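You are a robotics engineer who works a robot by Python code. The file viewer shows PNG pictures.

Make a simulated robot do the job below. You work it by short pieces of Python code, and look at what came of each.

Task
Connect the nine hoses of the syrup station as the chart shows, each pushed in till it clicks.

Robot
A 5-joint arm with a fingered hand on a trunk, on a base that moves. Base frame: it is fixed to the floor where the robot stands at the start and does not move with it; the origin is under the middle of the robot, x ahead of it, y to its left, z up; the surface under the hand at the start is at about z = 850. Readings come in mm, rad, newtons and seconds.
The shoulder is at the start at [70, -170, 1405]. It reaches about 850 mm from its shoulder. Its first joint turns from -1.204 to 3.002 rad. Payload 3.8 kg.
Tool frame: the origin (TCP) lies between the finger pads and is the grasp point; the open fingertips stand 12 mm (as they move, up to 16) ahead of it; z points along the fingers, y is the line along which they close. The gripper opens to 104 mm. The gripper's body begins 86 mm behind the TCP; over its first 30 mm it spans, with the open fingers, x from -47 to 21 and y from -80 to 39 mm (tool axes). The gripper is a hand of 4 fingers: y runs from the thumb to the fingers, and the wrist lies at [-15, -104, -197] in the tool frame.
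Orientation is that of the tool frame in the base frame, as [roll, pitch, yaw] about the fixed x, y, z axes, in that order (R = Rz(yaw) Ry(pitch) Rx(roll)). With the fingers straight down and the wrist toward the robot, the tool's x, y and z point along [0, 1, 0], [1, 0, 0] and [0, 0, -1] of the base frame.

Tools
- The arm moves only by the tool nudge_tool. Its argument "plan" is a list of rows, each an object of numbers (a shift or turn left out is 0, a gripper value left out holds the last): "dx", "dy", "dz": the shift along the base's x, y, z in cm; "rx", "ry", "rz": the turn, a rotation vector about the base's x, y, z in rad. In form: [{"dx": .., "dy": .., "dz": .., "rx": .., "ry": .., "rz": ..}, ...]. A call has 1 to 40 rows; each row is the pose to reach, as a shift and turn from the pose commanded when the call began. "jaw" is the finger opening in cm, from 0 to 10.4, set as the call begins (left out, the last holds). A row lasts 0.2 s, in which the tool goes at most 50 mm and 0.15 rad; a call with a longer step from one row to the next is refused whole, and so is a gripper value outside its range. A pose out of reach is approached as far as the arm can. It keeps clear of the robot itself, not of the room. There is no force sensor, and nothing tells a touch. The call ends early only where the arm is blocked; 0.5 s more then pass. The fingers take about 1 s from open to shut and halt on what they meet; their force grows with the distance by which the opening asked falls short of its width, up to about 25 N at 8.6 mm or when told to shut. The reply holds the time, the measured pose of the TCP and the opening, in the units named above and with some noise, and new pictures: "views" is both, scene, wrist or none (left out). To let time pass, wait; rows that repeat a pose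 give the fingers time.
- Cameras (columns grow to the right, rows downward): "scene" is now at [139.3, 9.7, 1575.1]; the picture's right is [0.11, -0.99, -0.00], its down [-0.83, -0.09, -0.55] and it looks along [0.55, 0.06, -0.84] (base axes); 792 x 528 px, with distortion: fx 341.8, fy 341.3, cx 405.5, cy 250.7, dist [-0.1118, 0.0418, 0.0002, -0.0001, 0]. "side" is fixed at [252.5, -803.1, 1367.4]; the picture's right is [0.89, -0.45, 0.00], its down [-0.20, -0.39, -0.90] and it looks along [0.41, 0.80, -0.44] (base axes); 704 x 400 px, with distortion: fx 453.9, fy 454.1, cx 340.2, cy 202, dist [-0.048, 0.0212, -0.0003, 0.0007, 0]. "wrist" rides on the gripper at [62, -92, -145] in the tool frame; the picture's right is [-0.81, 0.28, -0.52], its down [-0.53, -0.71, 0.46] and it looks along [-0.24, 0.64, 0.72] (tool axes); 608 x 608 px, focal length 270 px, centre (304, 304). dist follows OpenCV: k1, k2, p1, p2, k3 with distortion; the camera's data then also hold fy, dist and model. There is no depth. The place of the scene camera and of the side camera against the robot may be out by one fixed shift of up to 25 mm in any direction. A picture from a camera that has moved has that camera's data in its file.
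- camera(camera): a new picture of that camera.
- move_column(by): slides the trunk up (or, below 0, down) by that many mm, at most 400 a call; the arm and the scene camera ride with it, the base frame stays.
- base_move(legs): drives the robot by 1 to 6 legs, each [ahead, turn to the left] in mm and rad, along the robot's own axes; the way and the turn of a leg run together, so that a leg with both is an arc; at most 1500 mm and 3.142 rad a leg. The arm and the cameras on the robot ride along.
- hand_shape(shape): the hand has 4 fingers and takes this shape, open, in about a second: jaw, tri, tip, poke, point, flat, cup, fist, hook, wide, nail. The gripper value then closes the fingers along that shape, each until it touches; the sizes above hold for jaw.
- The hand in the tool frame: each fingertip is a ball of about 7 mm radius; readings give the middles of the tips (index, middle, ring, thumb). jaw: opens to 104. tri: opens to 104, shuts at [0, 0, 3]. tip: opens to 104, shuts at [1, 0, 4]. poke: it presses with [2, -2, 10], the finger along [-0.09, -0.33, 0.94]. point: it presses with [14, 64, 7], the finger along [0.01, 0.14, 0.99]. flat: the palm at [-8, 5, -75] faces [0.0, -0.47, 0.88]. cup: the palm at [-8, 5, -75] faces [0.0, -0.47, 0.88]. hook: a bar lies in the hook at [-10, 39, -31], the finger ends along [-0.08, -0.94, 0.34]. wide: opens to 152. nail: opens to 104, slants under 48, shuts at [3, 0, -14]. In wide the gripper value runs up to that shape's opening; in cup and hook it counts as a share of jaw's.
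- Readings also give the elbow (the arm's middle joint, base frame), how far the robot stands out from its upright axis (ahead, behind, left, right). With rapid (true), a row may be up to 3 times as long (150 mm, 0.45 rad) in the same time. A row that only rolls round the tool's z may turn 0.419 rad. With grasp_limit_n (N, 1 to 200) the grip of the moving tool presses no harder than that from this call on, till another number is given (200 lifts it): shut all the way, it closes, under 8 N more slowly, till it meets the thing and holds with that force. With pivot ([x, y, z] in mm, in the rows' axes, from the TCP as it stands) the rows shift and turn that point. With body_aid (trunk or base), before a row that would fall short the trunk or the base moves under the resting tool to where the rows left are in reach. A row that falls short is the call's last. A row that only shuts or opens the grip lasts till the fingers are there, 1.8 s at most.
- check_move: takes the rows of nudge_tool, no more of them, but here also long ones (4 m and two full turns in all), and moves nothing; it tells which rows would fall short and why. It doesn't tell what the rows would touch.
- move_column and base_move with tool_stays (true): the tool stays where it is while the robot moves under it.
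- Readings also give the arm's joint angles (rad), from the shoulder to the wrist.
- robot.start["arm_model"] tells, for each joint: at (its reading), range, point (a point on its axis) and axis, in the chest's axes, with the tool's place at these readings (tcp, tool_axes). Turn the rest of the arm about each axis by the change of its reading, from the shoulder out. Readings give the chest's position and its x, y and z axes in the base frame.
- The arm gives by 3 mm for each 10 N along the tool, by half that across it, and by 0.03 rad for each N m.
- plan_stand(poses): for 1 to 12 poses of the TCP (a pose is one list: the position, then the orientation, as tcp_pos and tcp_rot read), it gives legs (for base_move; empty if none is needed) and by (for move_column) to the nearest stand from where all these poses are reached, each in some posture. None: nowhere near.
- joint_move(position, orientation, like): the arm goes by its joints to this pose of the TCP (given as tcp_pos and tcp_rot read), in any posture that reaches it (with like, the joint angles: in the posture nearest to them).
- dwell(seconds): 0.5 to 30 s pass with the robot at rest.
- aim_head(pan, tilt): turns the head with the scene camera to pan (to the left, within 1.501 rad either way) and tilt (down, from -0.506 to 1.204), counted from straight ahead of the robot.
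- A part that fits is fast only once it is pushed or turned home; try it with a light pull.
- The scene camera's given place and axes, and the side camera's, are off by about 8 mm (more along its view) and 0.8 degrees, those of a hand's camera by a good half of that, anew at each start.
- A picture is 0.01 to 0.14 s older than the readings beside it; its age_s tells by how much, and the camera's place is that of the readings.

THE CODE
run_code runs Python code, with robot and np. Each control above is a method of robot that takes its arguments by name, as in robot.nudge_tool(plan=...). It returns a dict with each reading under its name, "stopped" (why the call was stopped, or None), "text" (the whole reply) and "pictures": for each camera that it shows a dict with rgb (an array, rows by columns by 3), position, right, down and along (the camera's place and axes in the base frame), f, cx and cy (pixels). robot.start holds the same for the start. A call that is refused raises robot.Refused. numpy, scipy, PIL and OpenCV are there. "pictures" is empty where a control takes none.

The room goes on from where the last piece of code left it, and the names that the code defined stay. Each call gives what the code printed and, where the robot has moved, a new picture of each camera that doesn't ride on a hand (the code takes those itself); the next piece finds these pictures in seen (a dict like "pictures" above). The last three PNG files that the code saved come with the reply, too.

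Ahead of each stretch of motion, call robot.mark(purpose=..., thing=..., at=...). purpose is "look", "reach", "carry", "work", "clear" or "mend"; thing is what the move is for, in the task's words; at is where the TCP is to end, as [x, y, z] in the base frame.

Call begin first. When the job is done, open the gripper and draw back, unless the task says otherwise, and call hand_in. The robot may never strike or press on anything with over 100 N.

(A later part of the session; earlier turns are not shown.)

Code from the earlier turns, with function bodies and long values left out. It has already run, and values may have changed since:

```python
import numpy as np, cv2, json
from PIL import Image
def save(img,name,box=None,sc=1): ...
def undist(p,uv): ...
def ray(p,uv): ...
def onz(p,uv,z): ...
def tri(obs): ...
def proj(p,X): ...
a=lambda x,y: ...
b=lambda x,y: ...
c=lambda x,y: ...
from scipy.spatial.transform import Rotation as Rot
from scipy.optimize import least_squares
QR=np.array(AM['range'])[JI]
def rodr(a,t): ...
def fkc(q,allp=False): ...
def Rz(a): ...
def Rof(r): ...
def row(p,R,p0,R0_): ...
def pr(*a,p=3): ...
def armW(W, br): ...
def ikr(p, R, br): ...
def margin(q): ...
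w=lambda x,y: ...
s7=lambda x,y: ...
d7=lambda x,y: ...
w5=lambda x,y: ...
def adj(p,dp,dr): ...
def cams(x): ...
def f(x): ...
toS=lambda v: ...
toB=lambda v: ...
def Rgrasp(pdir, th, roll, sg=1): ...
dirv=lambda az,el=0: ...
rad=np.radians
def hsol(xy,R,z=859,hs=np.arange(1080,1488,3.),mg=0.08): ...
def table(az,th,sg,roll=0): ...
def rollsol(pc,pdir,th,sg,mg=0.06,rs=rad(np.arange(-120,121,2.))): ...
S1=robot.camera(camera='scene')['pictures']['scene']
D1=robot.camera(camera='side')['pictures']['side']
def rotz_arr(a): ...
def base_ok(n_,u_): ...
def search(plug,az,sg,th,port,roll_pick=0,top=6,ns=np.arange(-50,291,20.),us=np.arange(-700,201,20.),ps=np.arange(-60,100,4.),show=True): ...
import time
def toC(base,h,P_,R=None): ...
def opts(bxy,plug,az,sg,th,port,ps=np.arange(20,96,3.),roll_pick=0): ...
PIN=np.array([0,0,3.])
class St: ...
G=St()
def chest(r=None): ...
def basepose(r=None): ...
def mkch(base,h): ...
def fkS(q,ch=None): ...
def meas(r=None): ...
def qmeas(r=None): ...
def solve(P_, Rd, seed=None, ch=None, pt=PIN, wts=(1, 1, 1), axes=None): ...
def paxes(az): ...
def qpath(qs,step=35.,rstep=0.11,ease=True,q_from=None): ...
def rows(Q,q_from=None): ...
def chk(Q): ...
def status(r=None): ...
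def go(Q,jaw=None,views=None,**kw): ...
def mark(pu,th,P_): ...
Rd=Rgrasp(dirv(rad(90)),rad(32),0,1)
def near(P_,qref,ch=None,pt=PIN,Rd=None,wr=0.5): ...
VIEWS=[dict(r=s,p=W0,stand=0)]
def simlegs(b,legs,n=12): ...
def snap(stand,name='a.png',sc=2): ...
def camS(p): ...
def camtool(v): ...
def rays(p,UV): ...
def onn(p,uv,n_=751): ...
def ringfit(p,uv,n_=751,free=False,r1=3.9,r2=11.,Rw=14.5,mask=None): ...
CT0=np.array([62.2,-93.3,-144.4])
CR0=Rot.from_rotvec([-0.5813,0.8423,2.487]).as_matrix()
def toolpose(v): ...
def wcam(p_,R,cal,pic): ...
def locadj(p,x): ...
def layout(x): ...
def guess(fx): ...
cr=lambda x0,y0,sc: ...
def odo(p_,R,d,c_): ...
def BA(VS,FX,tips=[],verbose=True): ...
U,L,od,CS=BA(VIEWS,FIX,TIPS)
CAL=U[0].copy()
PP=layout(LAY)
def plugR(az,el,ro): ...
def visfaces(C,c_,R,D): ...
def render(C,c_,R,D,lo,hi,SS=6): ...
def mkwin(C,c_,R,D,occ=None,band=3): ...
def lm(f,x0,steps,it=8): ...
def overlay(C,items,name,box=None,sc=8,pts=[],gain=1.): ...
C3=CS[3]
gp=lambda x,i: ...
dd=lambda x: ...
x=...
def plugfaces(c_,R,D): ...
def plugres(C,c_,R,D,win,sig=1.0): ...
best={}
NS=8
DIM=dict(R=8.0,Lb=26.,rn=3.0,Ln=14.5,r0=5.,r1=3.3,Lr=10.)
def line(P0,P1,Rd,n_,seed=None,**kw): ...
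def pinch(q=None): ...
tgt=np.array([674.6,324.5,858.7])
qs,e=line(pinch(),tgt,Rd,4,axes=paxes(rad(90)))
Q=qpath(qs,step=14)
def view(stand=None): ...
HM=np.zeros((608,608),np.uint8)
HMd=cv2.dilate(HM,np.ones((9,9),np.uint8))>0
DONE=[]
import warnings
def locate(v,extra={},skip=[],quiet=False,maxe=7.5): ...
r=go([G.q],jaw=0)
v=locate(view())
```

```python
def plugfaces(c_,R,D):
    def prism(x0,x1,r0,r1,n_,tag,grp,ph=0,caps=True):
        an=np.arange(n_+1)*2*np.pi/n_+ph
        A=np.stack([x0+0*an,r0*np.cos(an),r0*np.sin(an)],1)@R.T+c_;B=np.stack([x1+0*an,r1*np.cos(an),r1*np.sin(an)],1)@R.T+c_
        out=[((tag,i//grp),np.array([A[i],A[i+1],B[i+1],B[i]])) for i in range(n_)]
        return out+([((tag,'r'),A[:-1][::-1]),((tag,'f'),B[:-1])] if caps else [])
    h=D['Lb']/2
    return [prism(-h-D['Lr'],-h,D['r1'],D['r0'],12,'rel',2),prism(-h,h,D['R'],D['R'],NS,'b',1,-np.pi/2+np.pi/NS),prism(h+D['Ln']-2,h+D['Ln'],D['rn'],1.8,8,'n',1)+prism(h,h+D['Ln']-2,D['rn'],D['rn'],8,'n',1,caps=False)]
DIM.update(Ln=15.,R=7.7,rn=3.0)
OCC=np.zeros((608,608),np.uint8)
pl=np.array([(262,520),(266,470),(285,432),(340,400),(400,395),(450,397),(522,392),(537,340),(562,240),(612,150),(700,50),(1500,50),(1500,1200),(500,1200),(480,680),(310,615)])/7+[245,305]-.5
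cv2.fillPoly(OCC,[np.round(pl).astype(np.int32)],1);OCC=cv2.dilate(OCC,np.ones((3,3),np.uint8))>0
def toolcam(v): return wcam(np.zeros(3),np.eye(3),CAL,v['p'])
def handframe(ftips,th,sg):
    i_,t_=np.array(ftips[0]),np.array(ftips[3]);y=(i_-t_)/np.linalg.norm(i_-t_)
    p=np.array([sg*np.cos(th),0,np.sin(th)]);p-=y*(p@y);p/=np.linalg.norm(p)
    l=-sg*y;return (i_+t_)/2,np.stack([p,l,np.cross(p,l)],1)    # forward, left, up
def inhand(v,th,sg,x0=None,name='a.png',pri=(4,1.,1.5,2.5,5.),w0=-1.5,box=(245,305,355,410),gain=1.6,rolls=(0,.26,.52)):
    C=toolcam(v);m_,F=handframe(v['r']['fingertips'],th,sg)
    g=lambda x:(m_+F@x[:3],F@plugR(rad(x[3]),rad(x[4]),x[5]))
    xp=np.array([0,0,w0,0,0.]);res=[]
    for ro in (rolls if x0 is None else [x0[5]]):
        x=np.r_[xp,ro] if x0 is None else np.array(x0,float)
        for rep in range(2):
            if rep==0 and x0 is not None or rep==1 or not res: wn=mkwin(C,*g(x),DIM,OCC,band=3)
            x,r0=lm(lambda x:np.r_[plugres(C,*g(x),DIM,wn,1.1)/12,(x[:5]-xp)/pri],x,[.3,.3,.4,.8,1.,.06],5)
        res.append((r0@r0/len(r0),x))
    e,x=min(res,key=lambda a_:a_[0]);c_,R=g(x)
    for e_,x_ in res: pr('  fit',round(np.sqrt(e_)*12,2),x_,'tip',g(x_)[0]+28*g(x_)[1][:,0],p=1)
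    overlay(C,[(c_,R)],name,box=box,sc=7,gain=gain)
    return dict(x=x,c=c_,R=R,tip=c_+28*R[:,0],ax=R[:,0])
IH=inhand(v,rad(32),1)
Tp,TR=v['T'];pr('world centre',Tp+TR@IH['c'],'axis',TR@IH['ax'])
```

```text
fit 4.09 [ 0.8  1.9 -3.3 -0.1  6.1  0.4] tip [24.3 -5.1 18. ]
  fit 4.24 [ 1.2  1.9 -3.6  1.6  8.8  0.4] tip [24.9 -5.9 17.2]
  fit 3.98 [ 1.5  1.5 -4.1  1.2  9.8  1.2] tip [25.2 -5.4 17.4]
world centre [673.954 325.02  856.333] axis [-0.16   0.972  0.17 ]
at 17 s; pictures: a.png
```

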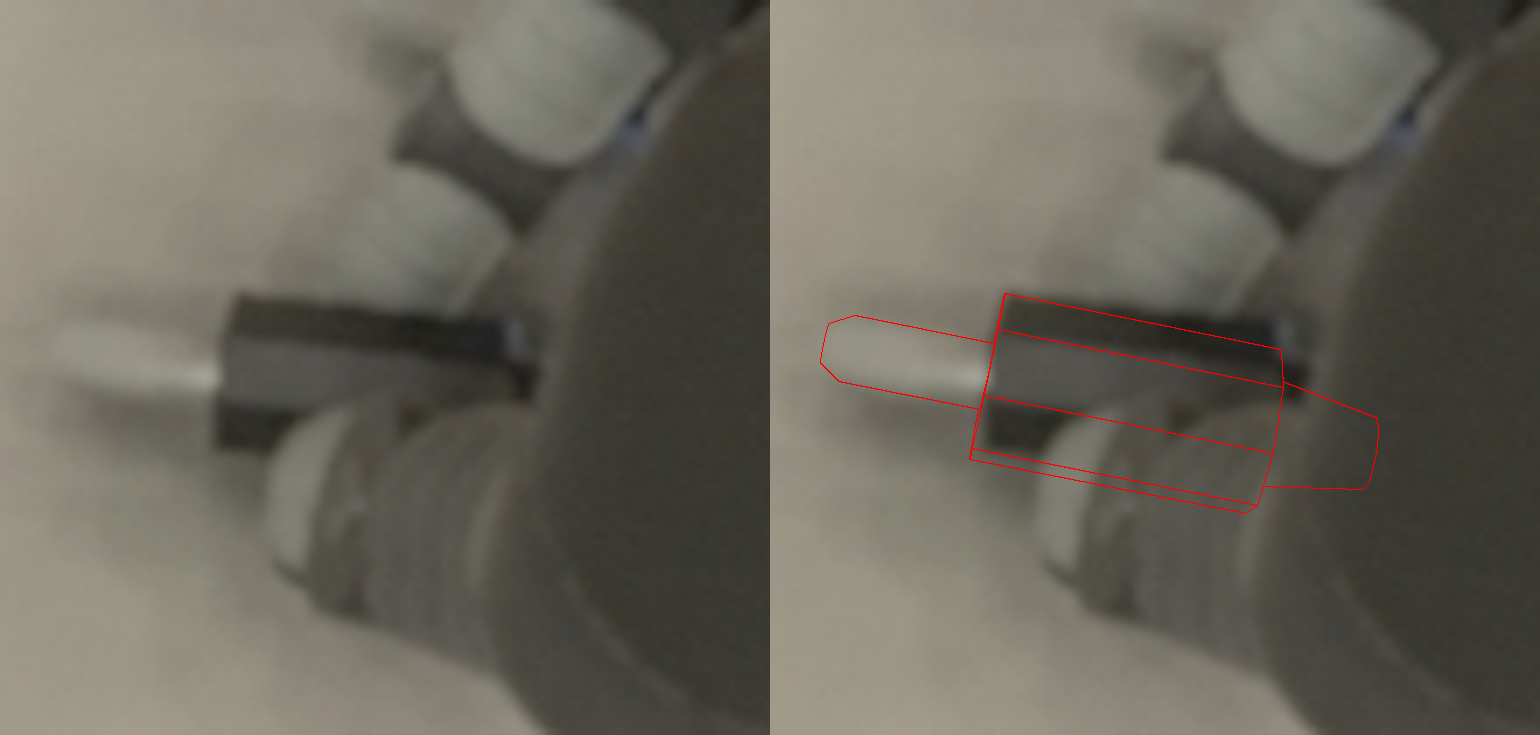

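```python
from scipy.ndimage import map_coordinates,gaussian_filter
from scipy.optimize import differential_evolution
AN=np.arange(8)*np.pi/4-np.pi/2+np.pi/8
def plugedges(C,c_,R):
    o=(C['position']-c_)@R;h=13;Rr=DIM['R']
    V=Rr*np.stack([np.cos(AN),np.sin(AN)],1);Nf=np.stack([np.cos(AN+np.pi/8),np.sin(AN+np.pi/8)],1)
    fv=Nf@o[1:]>Rr*.924;E=[];Wg=[]
    for i in range(8):
        if fv[i] or fv[i-1]:
            for a_,b_ in((-12.5,-4),(-4,4),(4,12.5)): E.append([[a_,*V[i]],[b_,*V[i]]]);Wg.append(1. if fv[i]!=fv[i-1] else .8)
        j=(i+1)%8
        if fv[i] or o[0]>h+8: E.append([[h,*V[i]],[h,*V[j]]]);Wg.append(1. if fv[i] or o[0]>60 else .3)
        if fv[i] or o[0]<-h-8: E.append([[-h,*V[i]],[-h,*V[j]]]);Wg.append(1. if fv[i] else .3)
    d=o[1:]/np.linalg.norm(o[1:]);t=np.array([-d[1],d[0]]);cot=abs(o[0])/np.linalg.norm(o[1:])
    x0=h+(7.4*cot if o[0]<0 else 0)
    for sgn in(1,-1):
        if x0<25: E.append([[x0,*(3*sgn*t)],[26,*(3*sgn*t)]]);Wg.append(1.)
        x1=-h-(5.5*cot if o[0]>0 else 0)
        if x1>-22: E.append([[x1,*((5+.17*(x1+h))*sgn*t)],[-23,*(3.3*sgn*t)]]);Wg.append(1.)
    E.append([[28,*(1.8*t+(1.8*d if o[0]<0 else -1.8*d)*.8)],[28,*(-1.8*t+(1.8*d if o[0]<0 else -1.8*d)*.8)]]);Wg.append(1.)
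    return np.array(E)@R.T+c_,np.array(Wg)
TT=np.linspace(.1,.9,5)[None,:,None]
def grads(C):
    I=np.sqrt(C['rgb'].astype(float)+4);I=gaussian_filter(I,(.5,.5,0));gy,gx=np.gradient(I,axis=(0,1));return np.concatenate([gx,gy],2).astype(np.float32)
def escore(C,Gd,c_,R,occ):
    E,Wg=plugedges(C,c_,R);uv=proj(C,E.reshape(-1,3)).reshape(-1,2,2);d=uv[:,1]-uv[:,0];Ln=np.linalg.norm(d,axis=1)+1e-6;nr=np.stack([-d[:,1],d[:,0]],1)/Ln[:,None]
    S=(uv[:,:1]+TT*d[:,None]).clip(0,[Gd.shape[1]-1.01,Gd.shape[0]-1.01]);i0=S.astype(int);fr=S-i0;X_,Y_=i0[...,0],i0[...,1];fx,fy=fr[...,:1],fr[...,1:]
    g=(Gd[Y_,X_]*(1-fx)+Gd[Y_,X_+1]*fx)*(1-fy)+(Gd[Y_+1,X_]*(1-fx)+Gd[Y_+1,X_+1]*fx)*fy
    gn=g[...,:3]*nr[:,None,:1]+g[...,3:]*nr[:,None,1:]
    if occ is not None: gn=gn*(~occ[Y_,X_])[...,None]
    return (Wg*Ln*np.linalg.norm(gn.mean(1),axis=1)).sum()
def efit(C,g,xp,sig,occ=None,k=.5,span=3,seed=0):
    Gd=grads(C);xp=np.array(xp,float);sig=np.array(sig,float);lo=xp-span*sig;hi=xp+span*sig;lo[-1]=0;hi[-1]=np.pi/4
    f=lambda x:-escore(C,Gd,*g(x),occ)+k*(((x-xp)/sig)[:-1]**2).sum()
    so=differential_evolution(f,list(zip(lo,hi)),popsize=9,maxiter=70,tol=.002,seed=seed,polish=False)
    return so.x,-so.fun
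ZP=857.7
def tablefit(C,n_,u_,az,occ=None,sig=(2,2,5,.4,1.),name='a.png',box=None,z=None,sc=7):
    g=lambda x:(np.array([x[0],x[1],x[3]]),plugR(rad(x[2]),rad(x[4]),x[5]))
    x,sc_=efit(C,g,[n_,u_,az,z or ZP,0,0],list(sig)+[1],occ,k=1.);pr('table fit',x,round(sc_,1),p=1)
    if name: overlay(C,[g(x)],name,box=box,gain=1.6,sc=sc)
    return x,g(x)
BOX=(245,305,355,410)
t=time.time()
x1,g1=tablefit(VIEWS[-2]['C'],674.6,325.5,90,OCC,name='a.png',box=BOX)
x2,g2=tablefit(v['C'],674.6,324,98,OCC,name='b.png',box=BOX);print(time.time()-t)
Tp,TR=v['T'];m_,F=handframe(v['r']['fingertips'],rad(32),1);c_=TR.T@(g2[0]-Tp);R=TR.T@g2[1];pr(F.T@(c_-m_),F.T@R[:,0],c_+28*R[:,0])
```

```text
table fit [675.6 325.1  89.8 857.6  -0.4   0.2] 203.2
table fit [675.4 324.6  99.4 857.5   0.5   0.2] 246.1
4.7571022510528564
[ 0.937  0.14  -2.902] [1.    0.02  0.009] [23.444 -3.987 20.247]
at 17 s; pictures: a.png, b.png
```

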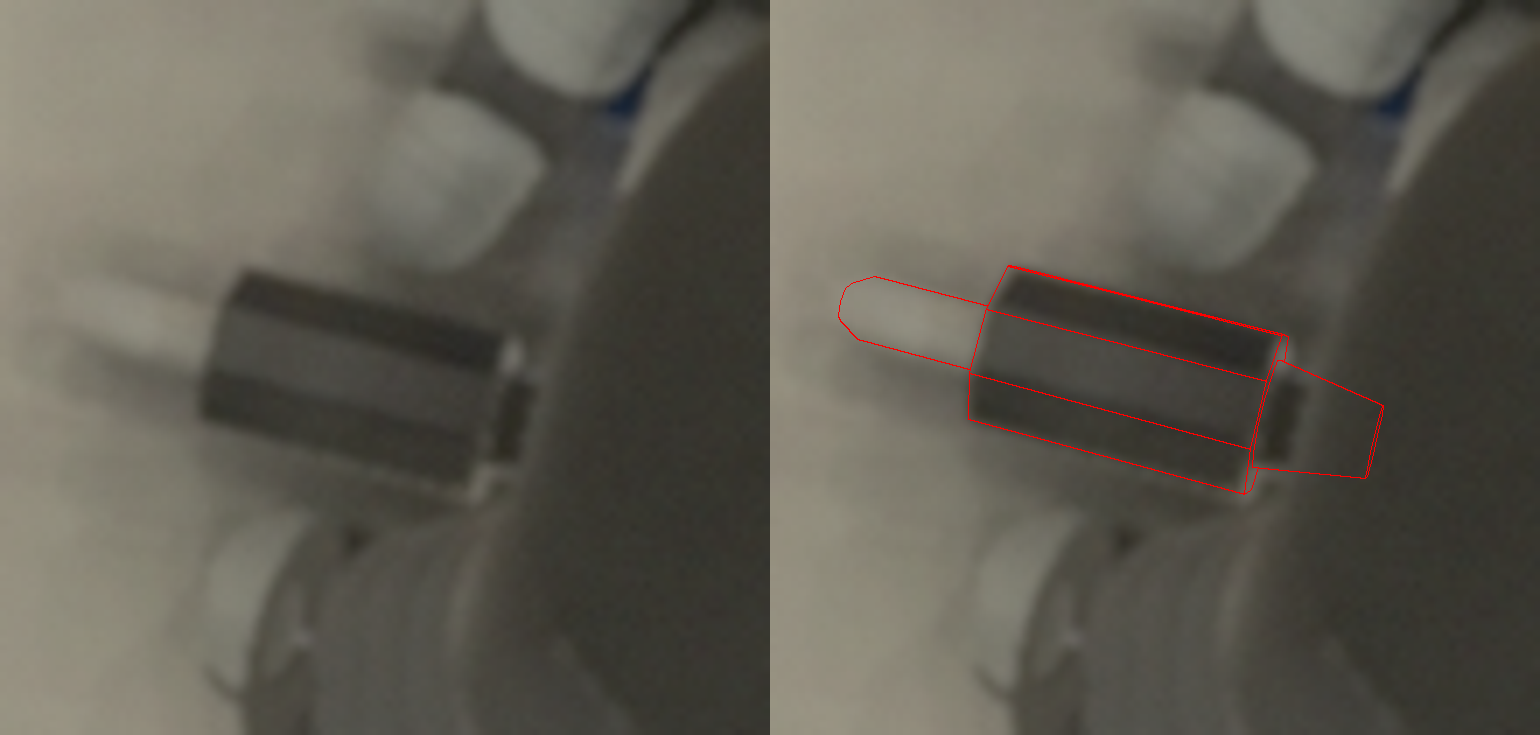

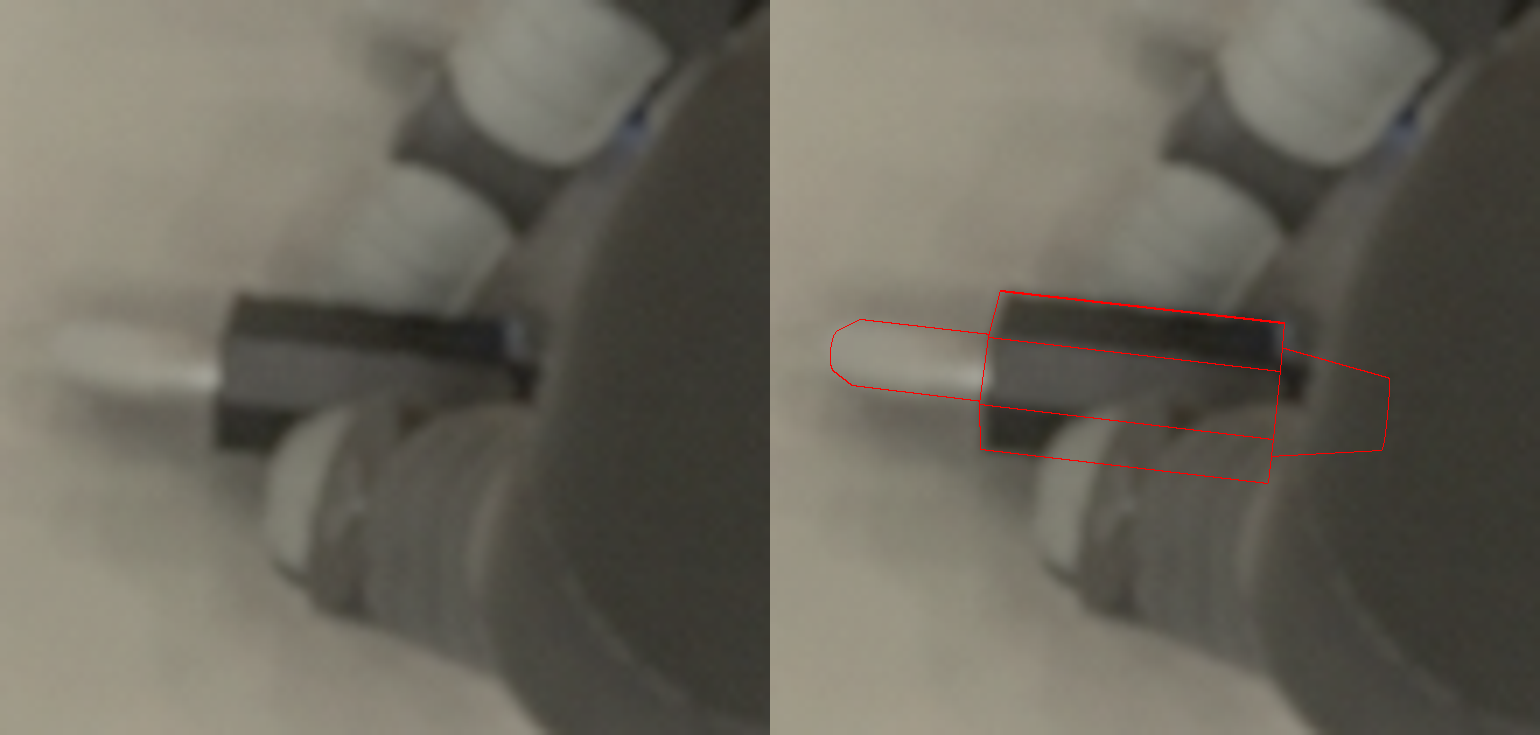

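```python
def setIH(v,g):
    Tp,TR=v['T'];c_=TR.T@(g[0]-Tp);R=TR.T@g[1];G.c=c_;G.Rp=R;G.tip=c_+28*R[:,0];G.ax=R[:,0]
setIH(v,g2)
SPH=np.array([(2,12,4,7.3),(3,24,-18,9),(5,30,-32,9),(6,35,-45,10),(8,22,-85,14),(-11,33,-33,9),(-10,8,-32,9),(-30,31,-38,9),(-28,6,-38,9),(-33,22,-82,14),(-1,-11,2,7.5),(-2,-24,-22,11),(0,-33,-55,14),(2,-38,-90,18),(-12,-20,-115,36),(-15,-60,-145,42),(-15,-104,-197,55),(66,-100,-155,26)],float)
SPN='itip idip imid ipip imcp mpip mdip rpip rdip rmcp ttip tip2 tmid tbase palm palm2 wrist cam'.split()+['fore','fore','elbow','ntip','plug']
BOXES={'table':((412,-557,820),(900,497,850)),'rack':((748.8,-15,850),(900,482,1165)),'block':((748.8,-326,850),(850,-68,950)),'water':((748.8,-510,850),(850,-404,1000)),'back':((850,-2000,0),(1000,2000,2500)),'left':((-2000,540,0),(2000,700,2500))}
def clear(q,ch=None,held=True,skip=()):
    ch=ch or chest();p_,R,ps=fkc(q,True);c_,Rc=ch
    P_=np.vstack([SPH[:,:3]@R.T+p_,ps[3]*.67+ps[2]*.33,ps[3]*.33+ps[2]*.67,ps[2]]+([p_+R@G.tip,p_+R@G.c] if held else []))@Rc.T+c_;rr=np.r_[SPH[:,3],52,55,70,[1,7.5] if held else []];out={}
    for k,(lo,hi) in BOXES.items():
        d=np.maximum(np.array(lo)-P_,P_-hi);out[k]=np.linalg.norm(d.clip(0),axis=1)+d.max(1).clip(max=0)-rr
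    for k in DONE:
        if k in skip: continue
        d=P_-PP[k];a_=(-d[:,0]);d[:,0]=a_-a_.clip(0,26);out[k]=np.linalg.norm(d,axis=1)-rr-7.7
        d[:,0]=a_-a_.clip(26,50);out[k]=np.minimum(out[k],np.linalg.norm(d,axis=1)-rr-4)
    return out
def report(Q,ch=None,held=True,lim=25,skip=()):
    best={}
    for i,q in enumerate(Q):
        for k,d in clear(q,ch,held,skip).items():
            for j in np.nonzero(d<lim)[0]:
                if d[j]<best.get((k,SPN[j]),(1e9,))[0]: best[(k,SPN[j])]=(round(float(d[j])),i)
    print('clear',' '.join('%s/%s:%d@%d'%(*k,*a_) for k,a_ in sorted(best.items(),key=lambda t:t[1])[:12]),'| margin',round(float(margin(np.array(Q)).min()),2))
NV=np.array([1.,0,0])
def aim(P_,seed=None,ch=None,d=NV,dR=np.eye(3)):
    ch=ch or chest()
    def f(q):
        p_,R=fkS(q,ch);return np.r_[p_+R@G.tip-P_,100*(dR@R@G.ax-d)]
    so=least_squares(f,np.clip(G.q if seed is None else seed,QR[:,0]+.02,QR[:,1]-.02),bounds=(QR[:,0]+.015,QR[:,1]-.015));y=fkS(so.x,ch)[1][:,1]
    return so.x,np.degrees(np.arcsin(-y[2])),np.linalg.norm(so.fun)
qi=np.array([.15,.75,.9,-1.5,2.75])
for gap in (-15,0,12,40):
    q,ro,e=aim(PP['2out']-[gap,0,0],qi);pr(gap,q,ro,e);report([q])
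qpre=aim(PP['2out']-[12,0,0],qi)[0]
ql=near(pinch()+[-4,-2,30],G.q);qm=near([680,285,905],(ql+qpre)/2)
Q=qpath([ql,qm,qpre],step=22,rstep=.1);print(len(Q),chk(Q));report(Q[2:])
for q in Q[::2]:
    p_,R=fkS(q);pr((p_+R@G.tip).round(),R@G.ax,p=2)
```

```text
-15 [ 0.251  0.717  0.893 -1.601  2.816] 2.9832279252750507 0.0017419836735147558
clear rack/ntip:-16@0 rack/cam:-2@0 rack/ttip:6@0 rack/plug:6@0 rack/itip:7@0 rack/tip2:14@0 rack/idip:17@0 rack/imid:24@0 rack/tmid:25@0 | margin 0.19
0 [ 0.206  0.707  0.974 -1.659  2.84 ] 2.0383575661269133 0.0017419836734881243
clear rack/ntip:-1@0 rack/cam:13@0 rack/ttip:21@0 rack/plug:21@0 rack/itip:22@0 | margin 0.16
12 [ 0.172  0.699  1.035 -1.701  2.858] 1.43062409761409 0.0017419836734705082
clear rack/ntip:11@0 rack/cam:25@0 | margin 0.14
40 [ 0.102  0.679  1.165 -1.789  2.901] 0.46425408830247433 0.001741983673455066
clear  | margin 0.1
23 every row is in reach
clear rack/ntip:4@17 rack/itip:24@16 rack/cam:25@20 | margin 0.14
[671. 351. 864.] [-0.18  0.98  0.01]
[661. 358. 891.] [-0.2   0.98  0.03]
[661. 370. 898.] [-0.03  1.    0.08]
[674. 359. 898.] [0.16 0.99 0.06]
[686. 341. 898.] [0.34 0.94 0.03]
[695. 321. 899.] [0.51 0.86 0.01]
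[700. 304. 904.] [0.66 0.75 0.01]
[716. 291. 906.] [0.79 0.62 0.03]
[732. 278. 906.] [0.89 0.46 0.05]
[742. 269. 903.] [0.96 0.28 0.05]
[742. 265. 898.] [1.   0.1  0.02]
[737. 267. 895.] [ 1.  0. -0.]
at 17 s; pictures: scene, side
```

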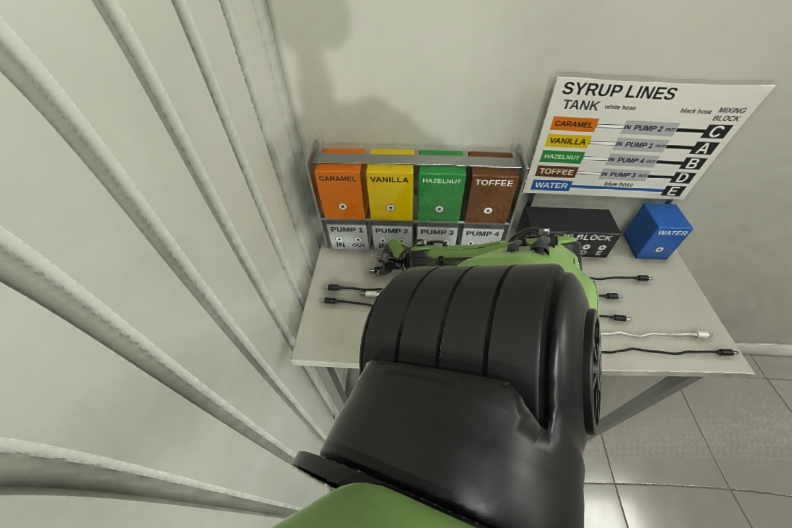

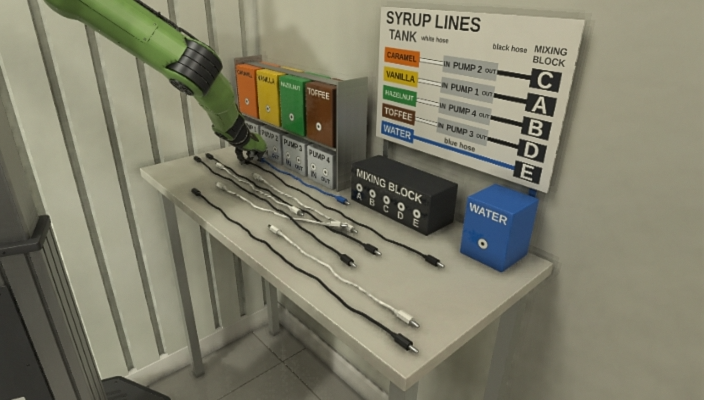

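```python
Cs=dict(CS[4]);pt_,Rt_=toolpose(VIEWS[0])
cb=CT0-10*CR0[:,2];cs=np.array([[i,j,k] for i in(-15,15) for j in(-15,15) for k in(-11,11)])@CR0.T+cb
im=np.array(Image.fromarray(S1['rgb']).crop((570,160,730,290)).resize((1120,910),Image.BICUBIC))
T=lambda X_:tuple(np.round((proj(Cs,pt_+Rt_@X_)[0]-[570,160]+.5)*7).astype(int).tolist())
for i in range(8):
    for j in range(i):
        if bin(i^j).count('1')==1: cv2.line(im,T(cs[i]),T(cs[j]),(255,0,0),1)
Image.fromarray(im).save('a.png')
Cd=dict(CS[5]);im=np.array(Image.fromarray(D1['rgb']).crop((240,60,440,230)).resize((1200,1020),Image.BICUBIC))
for sp in SPH:
    X_=pt_+Rt_@sp[:3];uv=(proj(Cd,X_)[0]-[240,60]+.5)*6;cv2.circle(im,tuple(uv.round().astype(int).tolist()),int(sp[3]*454/((X_-Cd['position'])@Cd['along'])*6),(255,0,0),1)
Image.fromarray(im).save('b.png')
```

```text
at 17 s; pictures: a.png, b.png
```

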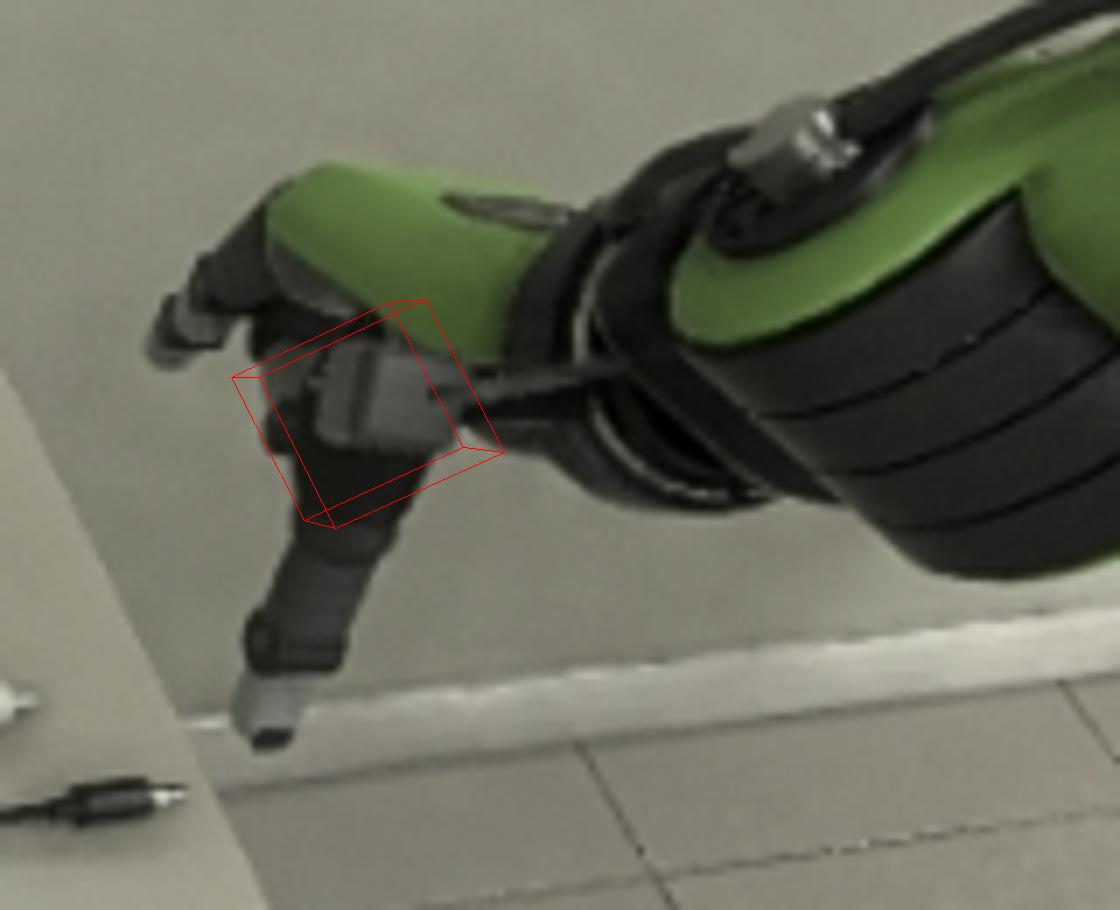

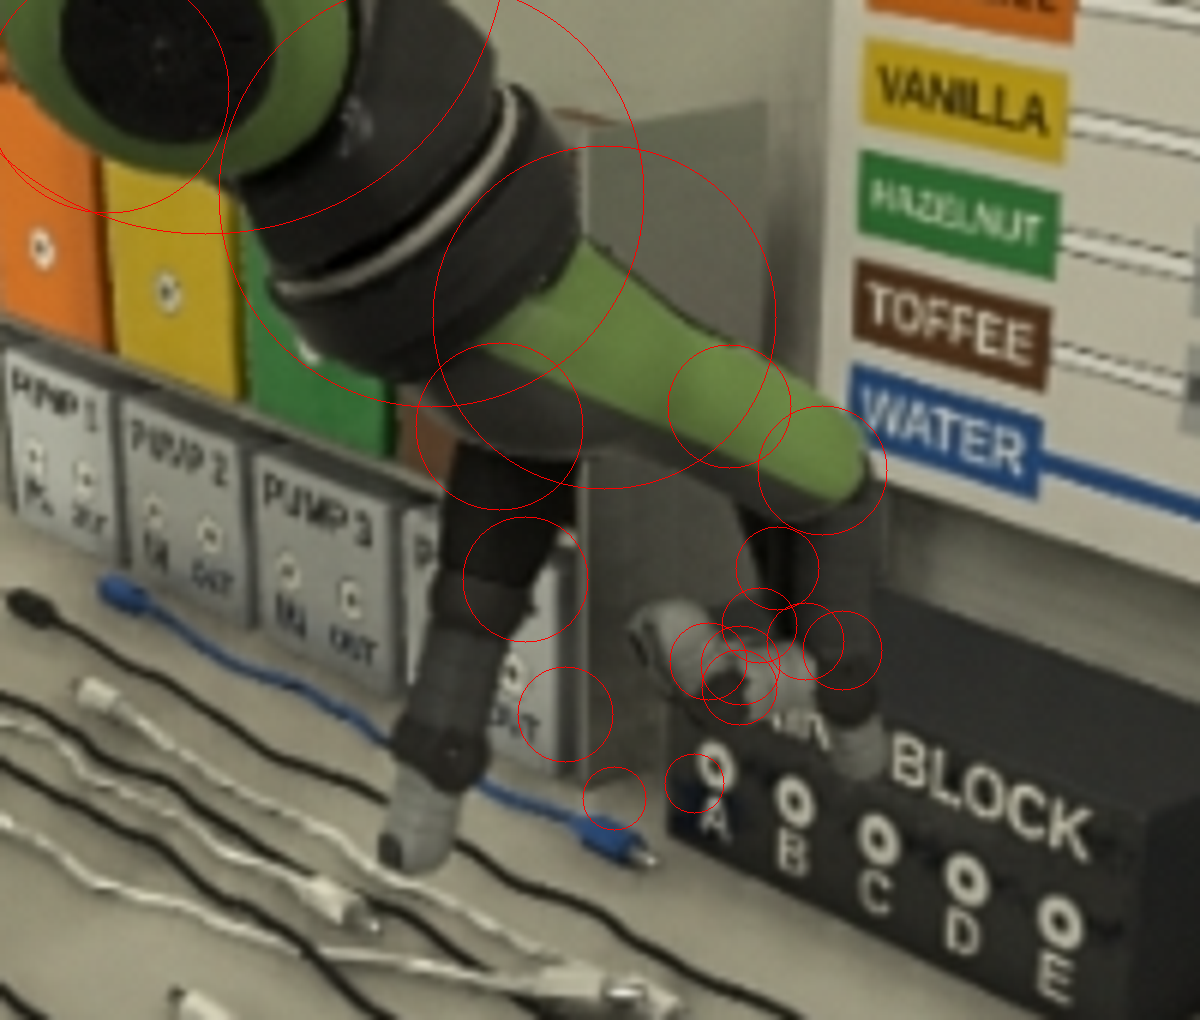

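```python
SPH[-1]=(65,-100,-152,16)
qpre=aim(PP['2out']-[10,0,0],qi)[0]
qm=near([672,290,902],(ql+qpre)/2);qm2=near([690,270,897],ql*.15+qpre*.85)
Q=qpath([ql,qm,qm2,qpre],step=22,rstep=.11);print(len(Q),chk(Q));report(Q[2:])
mark('carry','black hose to PUMP 2 OUT',fkS(qpre)[0])
r=go(Q);print(r['fingertips'])
def handfit(v,name='a.png',sig=(.7,.4,.4,.7,2.5),port=None,box=BOX,update=True):
    C=toolcam(v);c0,R0_=G.c.copy(),G.Rp.copy();yp=np.array(v['r']['fingertips'][0])-v['r']['fingertips'][3];yp/=np.linalg.norm(yp)
    p_=R0_[:,0];l=yp-p_*(yp@p_);l/=np.linalg.norm(l);l*=-G.sg;F=np.stack([p_,l,np.cross(p_,l)],1)
    m_=(np.array(v['r']['fingertips'][0])+v['r']['fingertips'][3])/2
    def g(x):
        Rr=F@plugR(rad(x[3]),rad(x[4]),0)@F.T
        return m_+Rr@(c0-m_)+F@x[:3],Rr@R0_@rodr(NV,x[5])
    x,sc_=efit(C,g,np.zeros(6),list(sig)+[1],OCC,k=1.,span=4);c_,R=g(x)
    pr('in hand change',x,round(sc_),'tip moved',F.T@(c_+28*R[:,0]-G.tip),p=1)
    if update: G.c=c_;G.Rp=R;G.tip=c_+28*R[:,0];G.ax=R[:,0]
    Tp,TR=v['T'];overlay(v['C'],[(Tp+TR@c_,TR@R)],name,box=box,sc=7,gain=1.6,pts=[PP[port]] if port else [])
    if port: pr('tip-port',Tp+TR@(c_+28*R[:,0])-PP[port],'axis deg',np.degrees((TR@R[:,0])[1:]),p=1)
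G.sg=1
v=locate(view());handfit(v,'a.png',port='2out',box=(215,305,345,410),update=False);save(v['p']['rgb'],'b.png',None,1.6)
```

```text
21 every row is in reach
clear rack/ntip:9@18 | margin 0.15
t 22.1 stop None pinch [708.9 268.3 897.6] err [-1.8  0.1  0.6] [-0.27 -0.03  0.3 ] gap 10.6 dq [-0.005  0.002  0.012 -0.008 -0.003] base [ 11.2 178.4] 70.92 1403.7
[[1.2, 10.8, 3.3], [-9.5, -2.4, -58.5], [-24.6, -4.0, -65.6], [-2.6, -11.1, 2.1]]
rej 2in 7.6 [318.9 892.6   1. ]
rej 3out 5.3 [143.4 891.6   0.7]
rej haz 10.1 [ 170.2 1013.6    1. ]
rej tof 10.4 [  49.6 1014.     0.8]
rej B 2.4 [-152.6  892.3   27.3]
rej D 2.7 [-241.5  887.5   25.3]
rej E 4.2 [-292.1  893.     0.6]
rej W 0.8 [-494.3 1009.2  111.3]
rings ['2out', 'van', '3in', '4in', '4out', 'A', 'C'] res [-0.01 -0.08  0.01 -0.02 -0.22  0.14  0.46 -0.05  0.14  0.94 -0.21  0.05 -0.01 -1.04] d [ 0.5  0.   0.3 -1.2 -0.5 -1.3] pinch [710.1 267.9 897.8] off [-0.6 -0.2  0.9] [-0.19 -0.04  0.12]
in hand change [-0.7 -0.1 -0.   0.1  0.9  0.8] 53 tip moved [-0.7 -0.1  0.5]
tip-port [-11.   -0.2   1.2] axis deg [0.2 1. ]
at 23 s; pictures: scene, side, a.png, b.png
```

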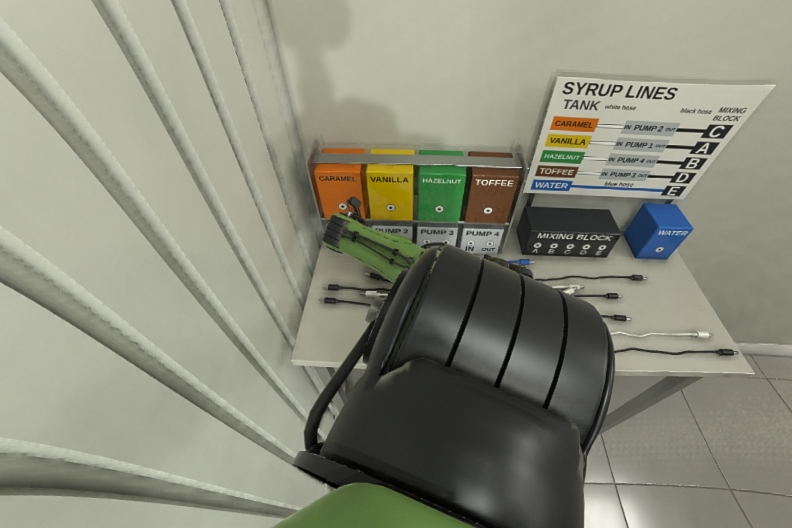

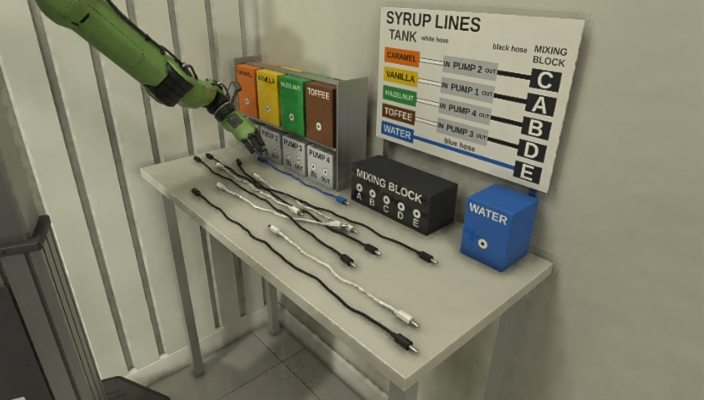

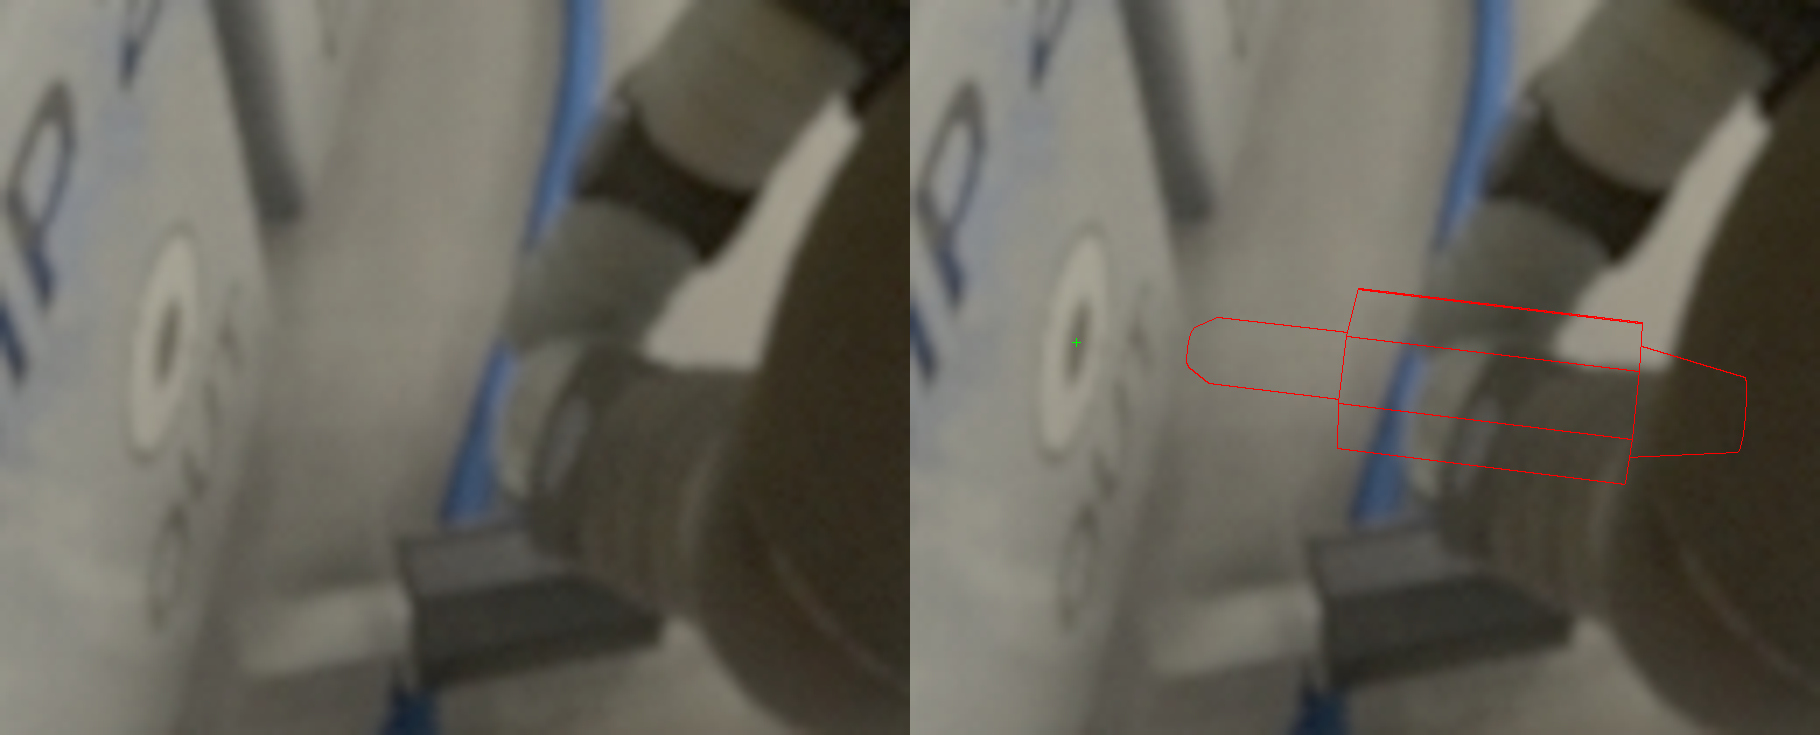

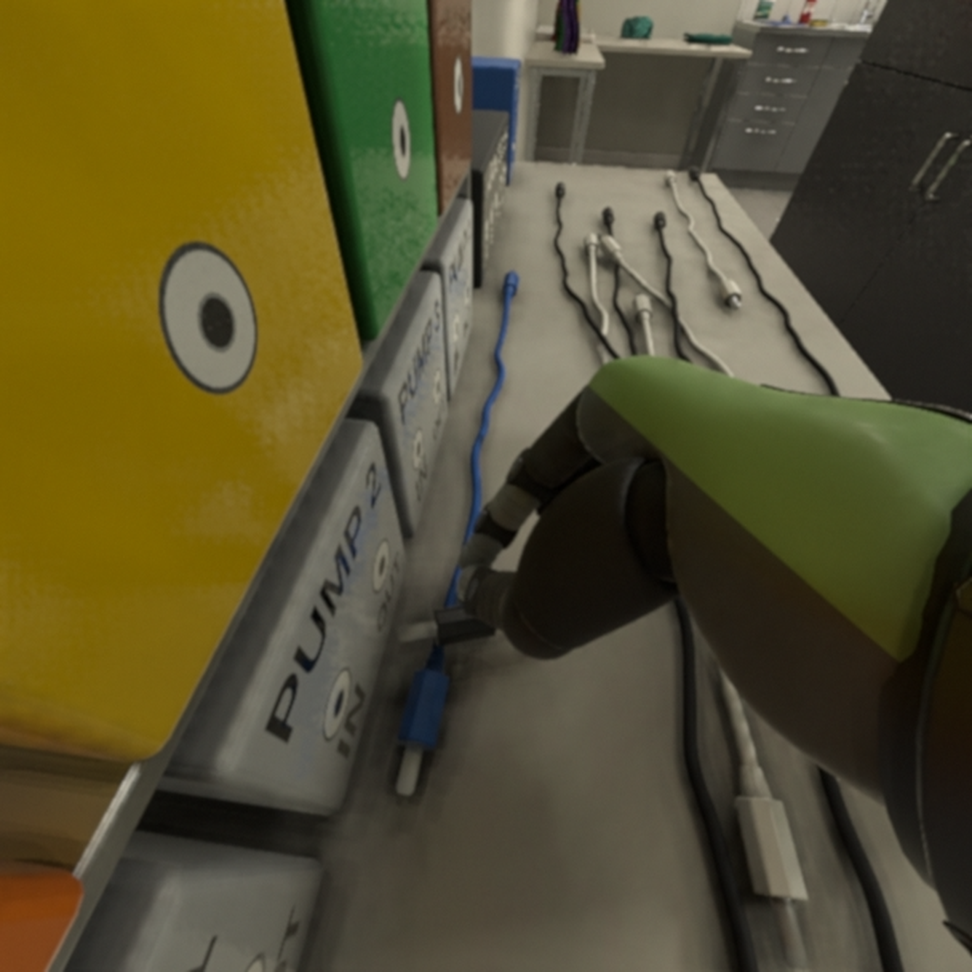

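```python
DIM['R']=7.7
v=view();C=locate(v,skip=['A','B','C','D','E','W','4in','4out','tof'],maxe=11)['C']
t7=cr(215,305,7)
for uv in (t7(250,655),t7(410,612),t7(660,575)): print(onz(C,uv,857.7),onz(C,uv,862))
save(v['p']['rgb'],'b.png',(220,320,380,520),5)
save(seen['side']['rgb'],'c.png',(180,120,340,230),8)
c0=onz(C,t7(535,592),861)
x,g=tablefit(C,c0[0],c0[1],20,HM>0,sig=(3,3,6,2,5),z=861,box=(235,350,345,430))
```

```text
rej 3out 6.0 [143.4 891.5   0.7]
rej haz 11.0 [ 170.1 1013.5    1. ]
rings ['2in', '2out', 'van', '3in'] res [ 0.01 -0.01  0.04 -0.02 -0.01 -0.   -0.05  0.03] d [ 0.7 -0.3  0.2  0.1  1.1  1.2] pinch [710.3 267.6 897.7] off [-0.4 -0.5  0.7] [-0.12  0.06  0.27]
[742.  281.5 857.7] [741. 283. 862.]
[726.5 274.9 857.7] [726.  276.6 862. ]
[701.  267.5 857.7] [701.  269.3 862. ]
table fit [715.3 273.   25.5 860.8   0.3   0.2] 21.6
at 23 s; pictures: b.png, c.png, a.png
```

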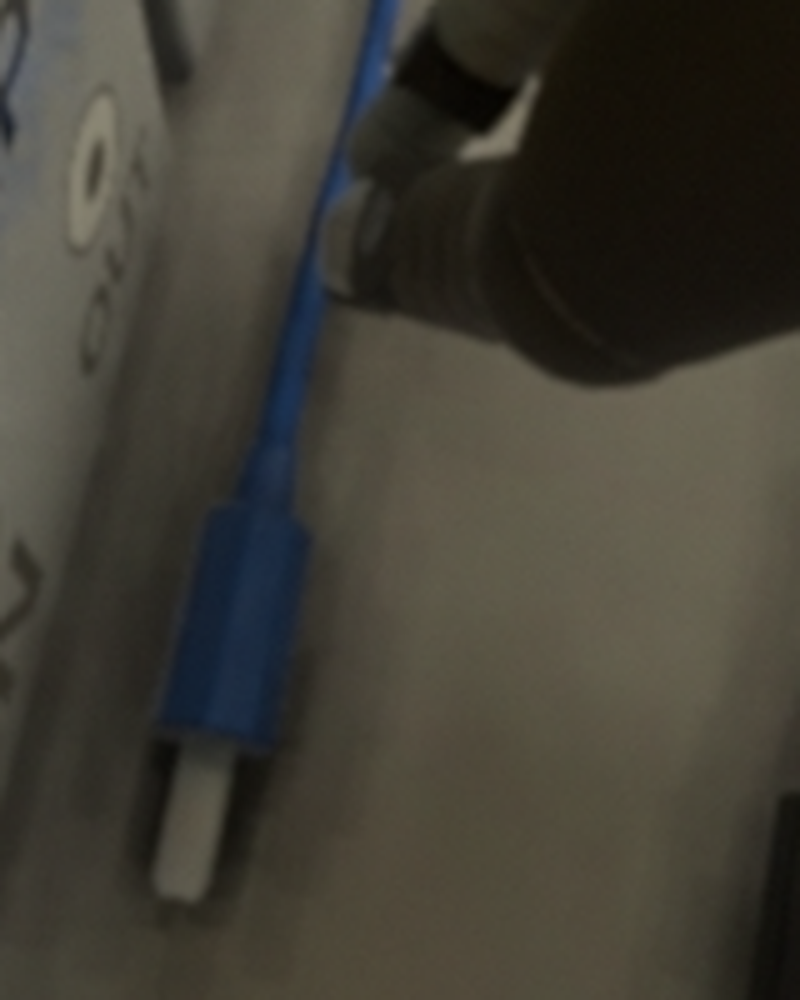

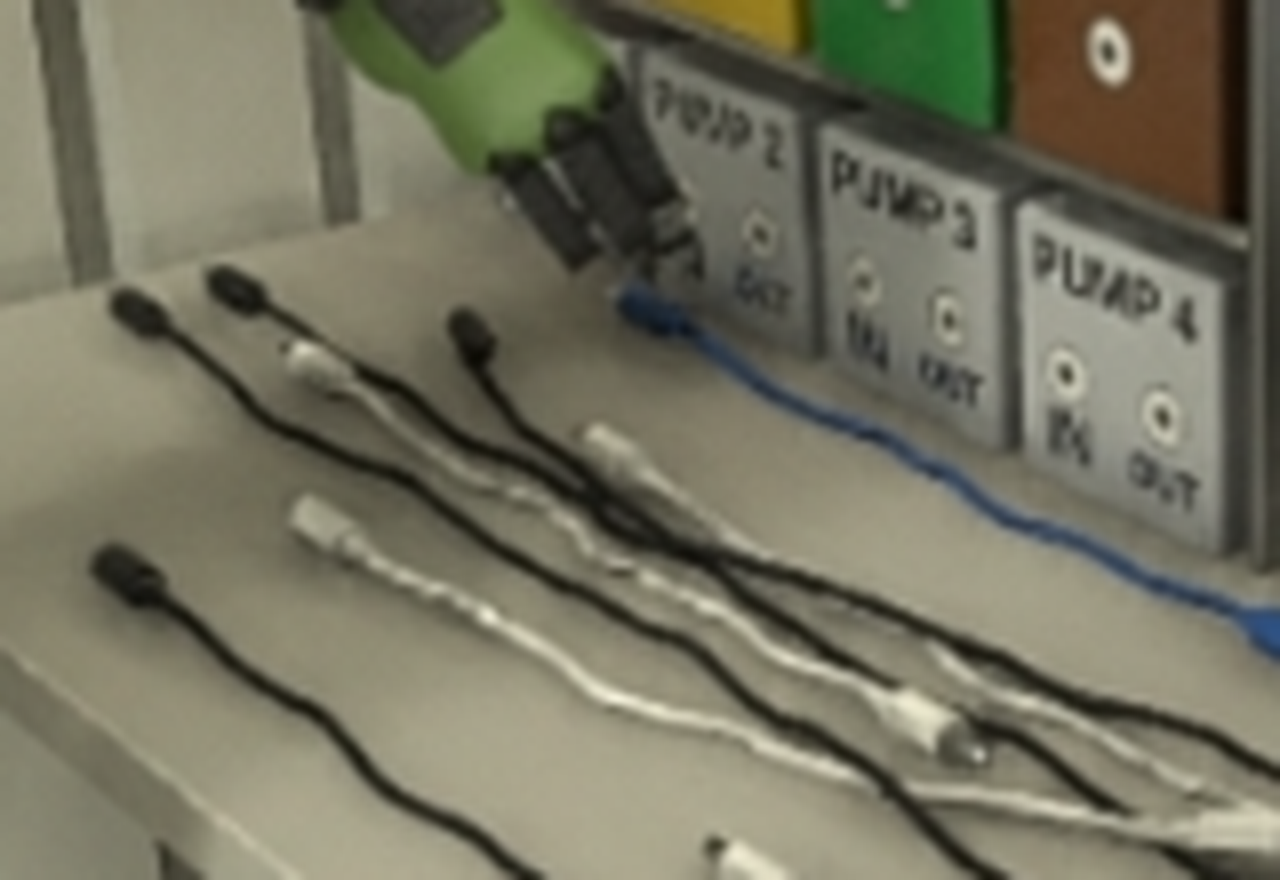

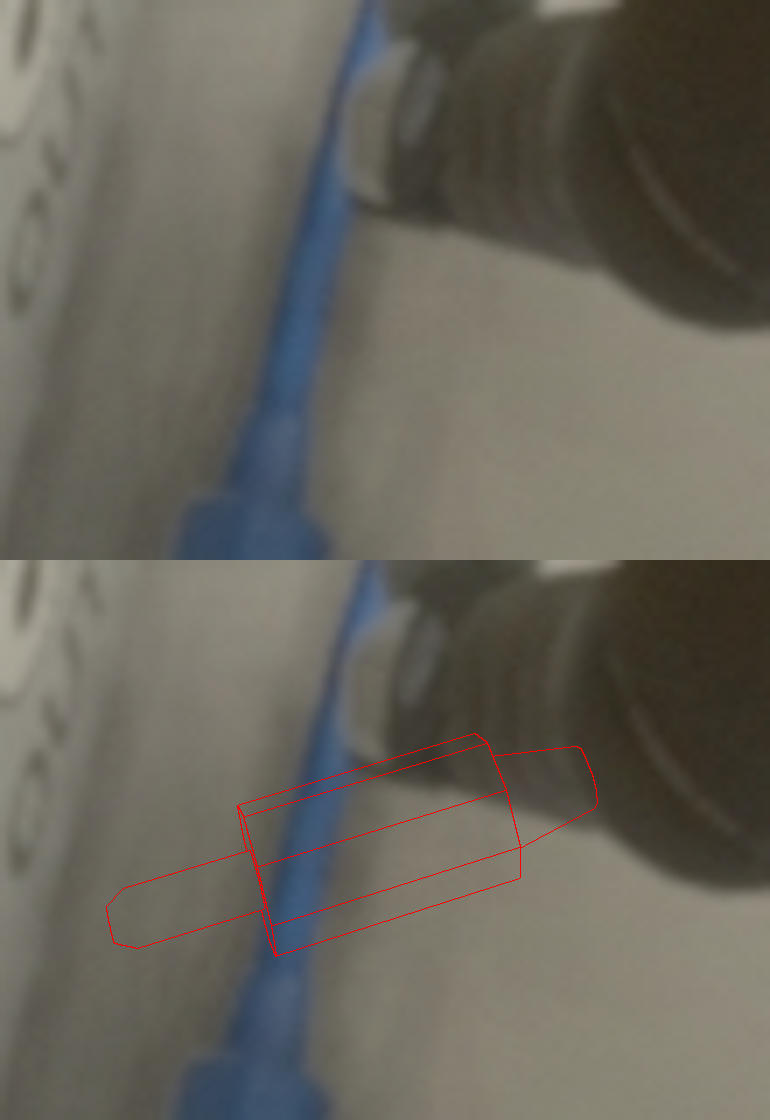

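```python
save(v['p']['rgb'],'b.png',None,2)
Cd=dict(CS[5]);Cd['rgb']=seen['side']['rgb']
t8=cr(180,120,8);c0=onz(Cd,t8(472,335),857.7);print(c0,proj(C,c0))
```

```text
[658.5 332.4 857.7] [[369.6 502.3]]
at 23 s; pictures: b.png
```

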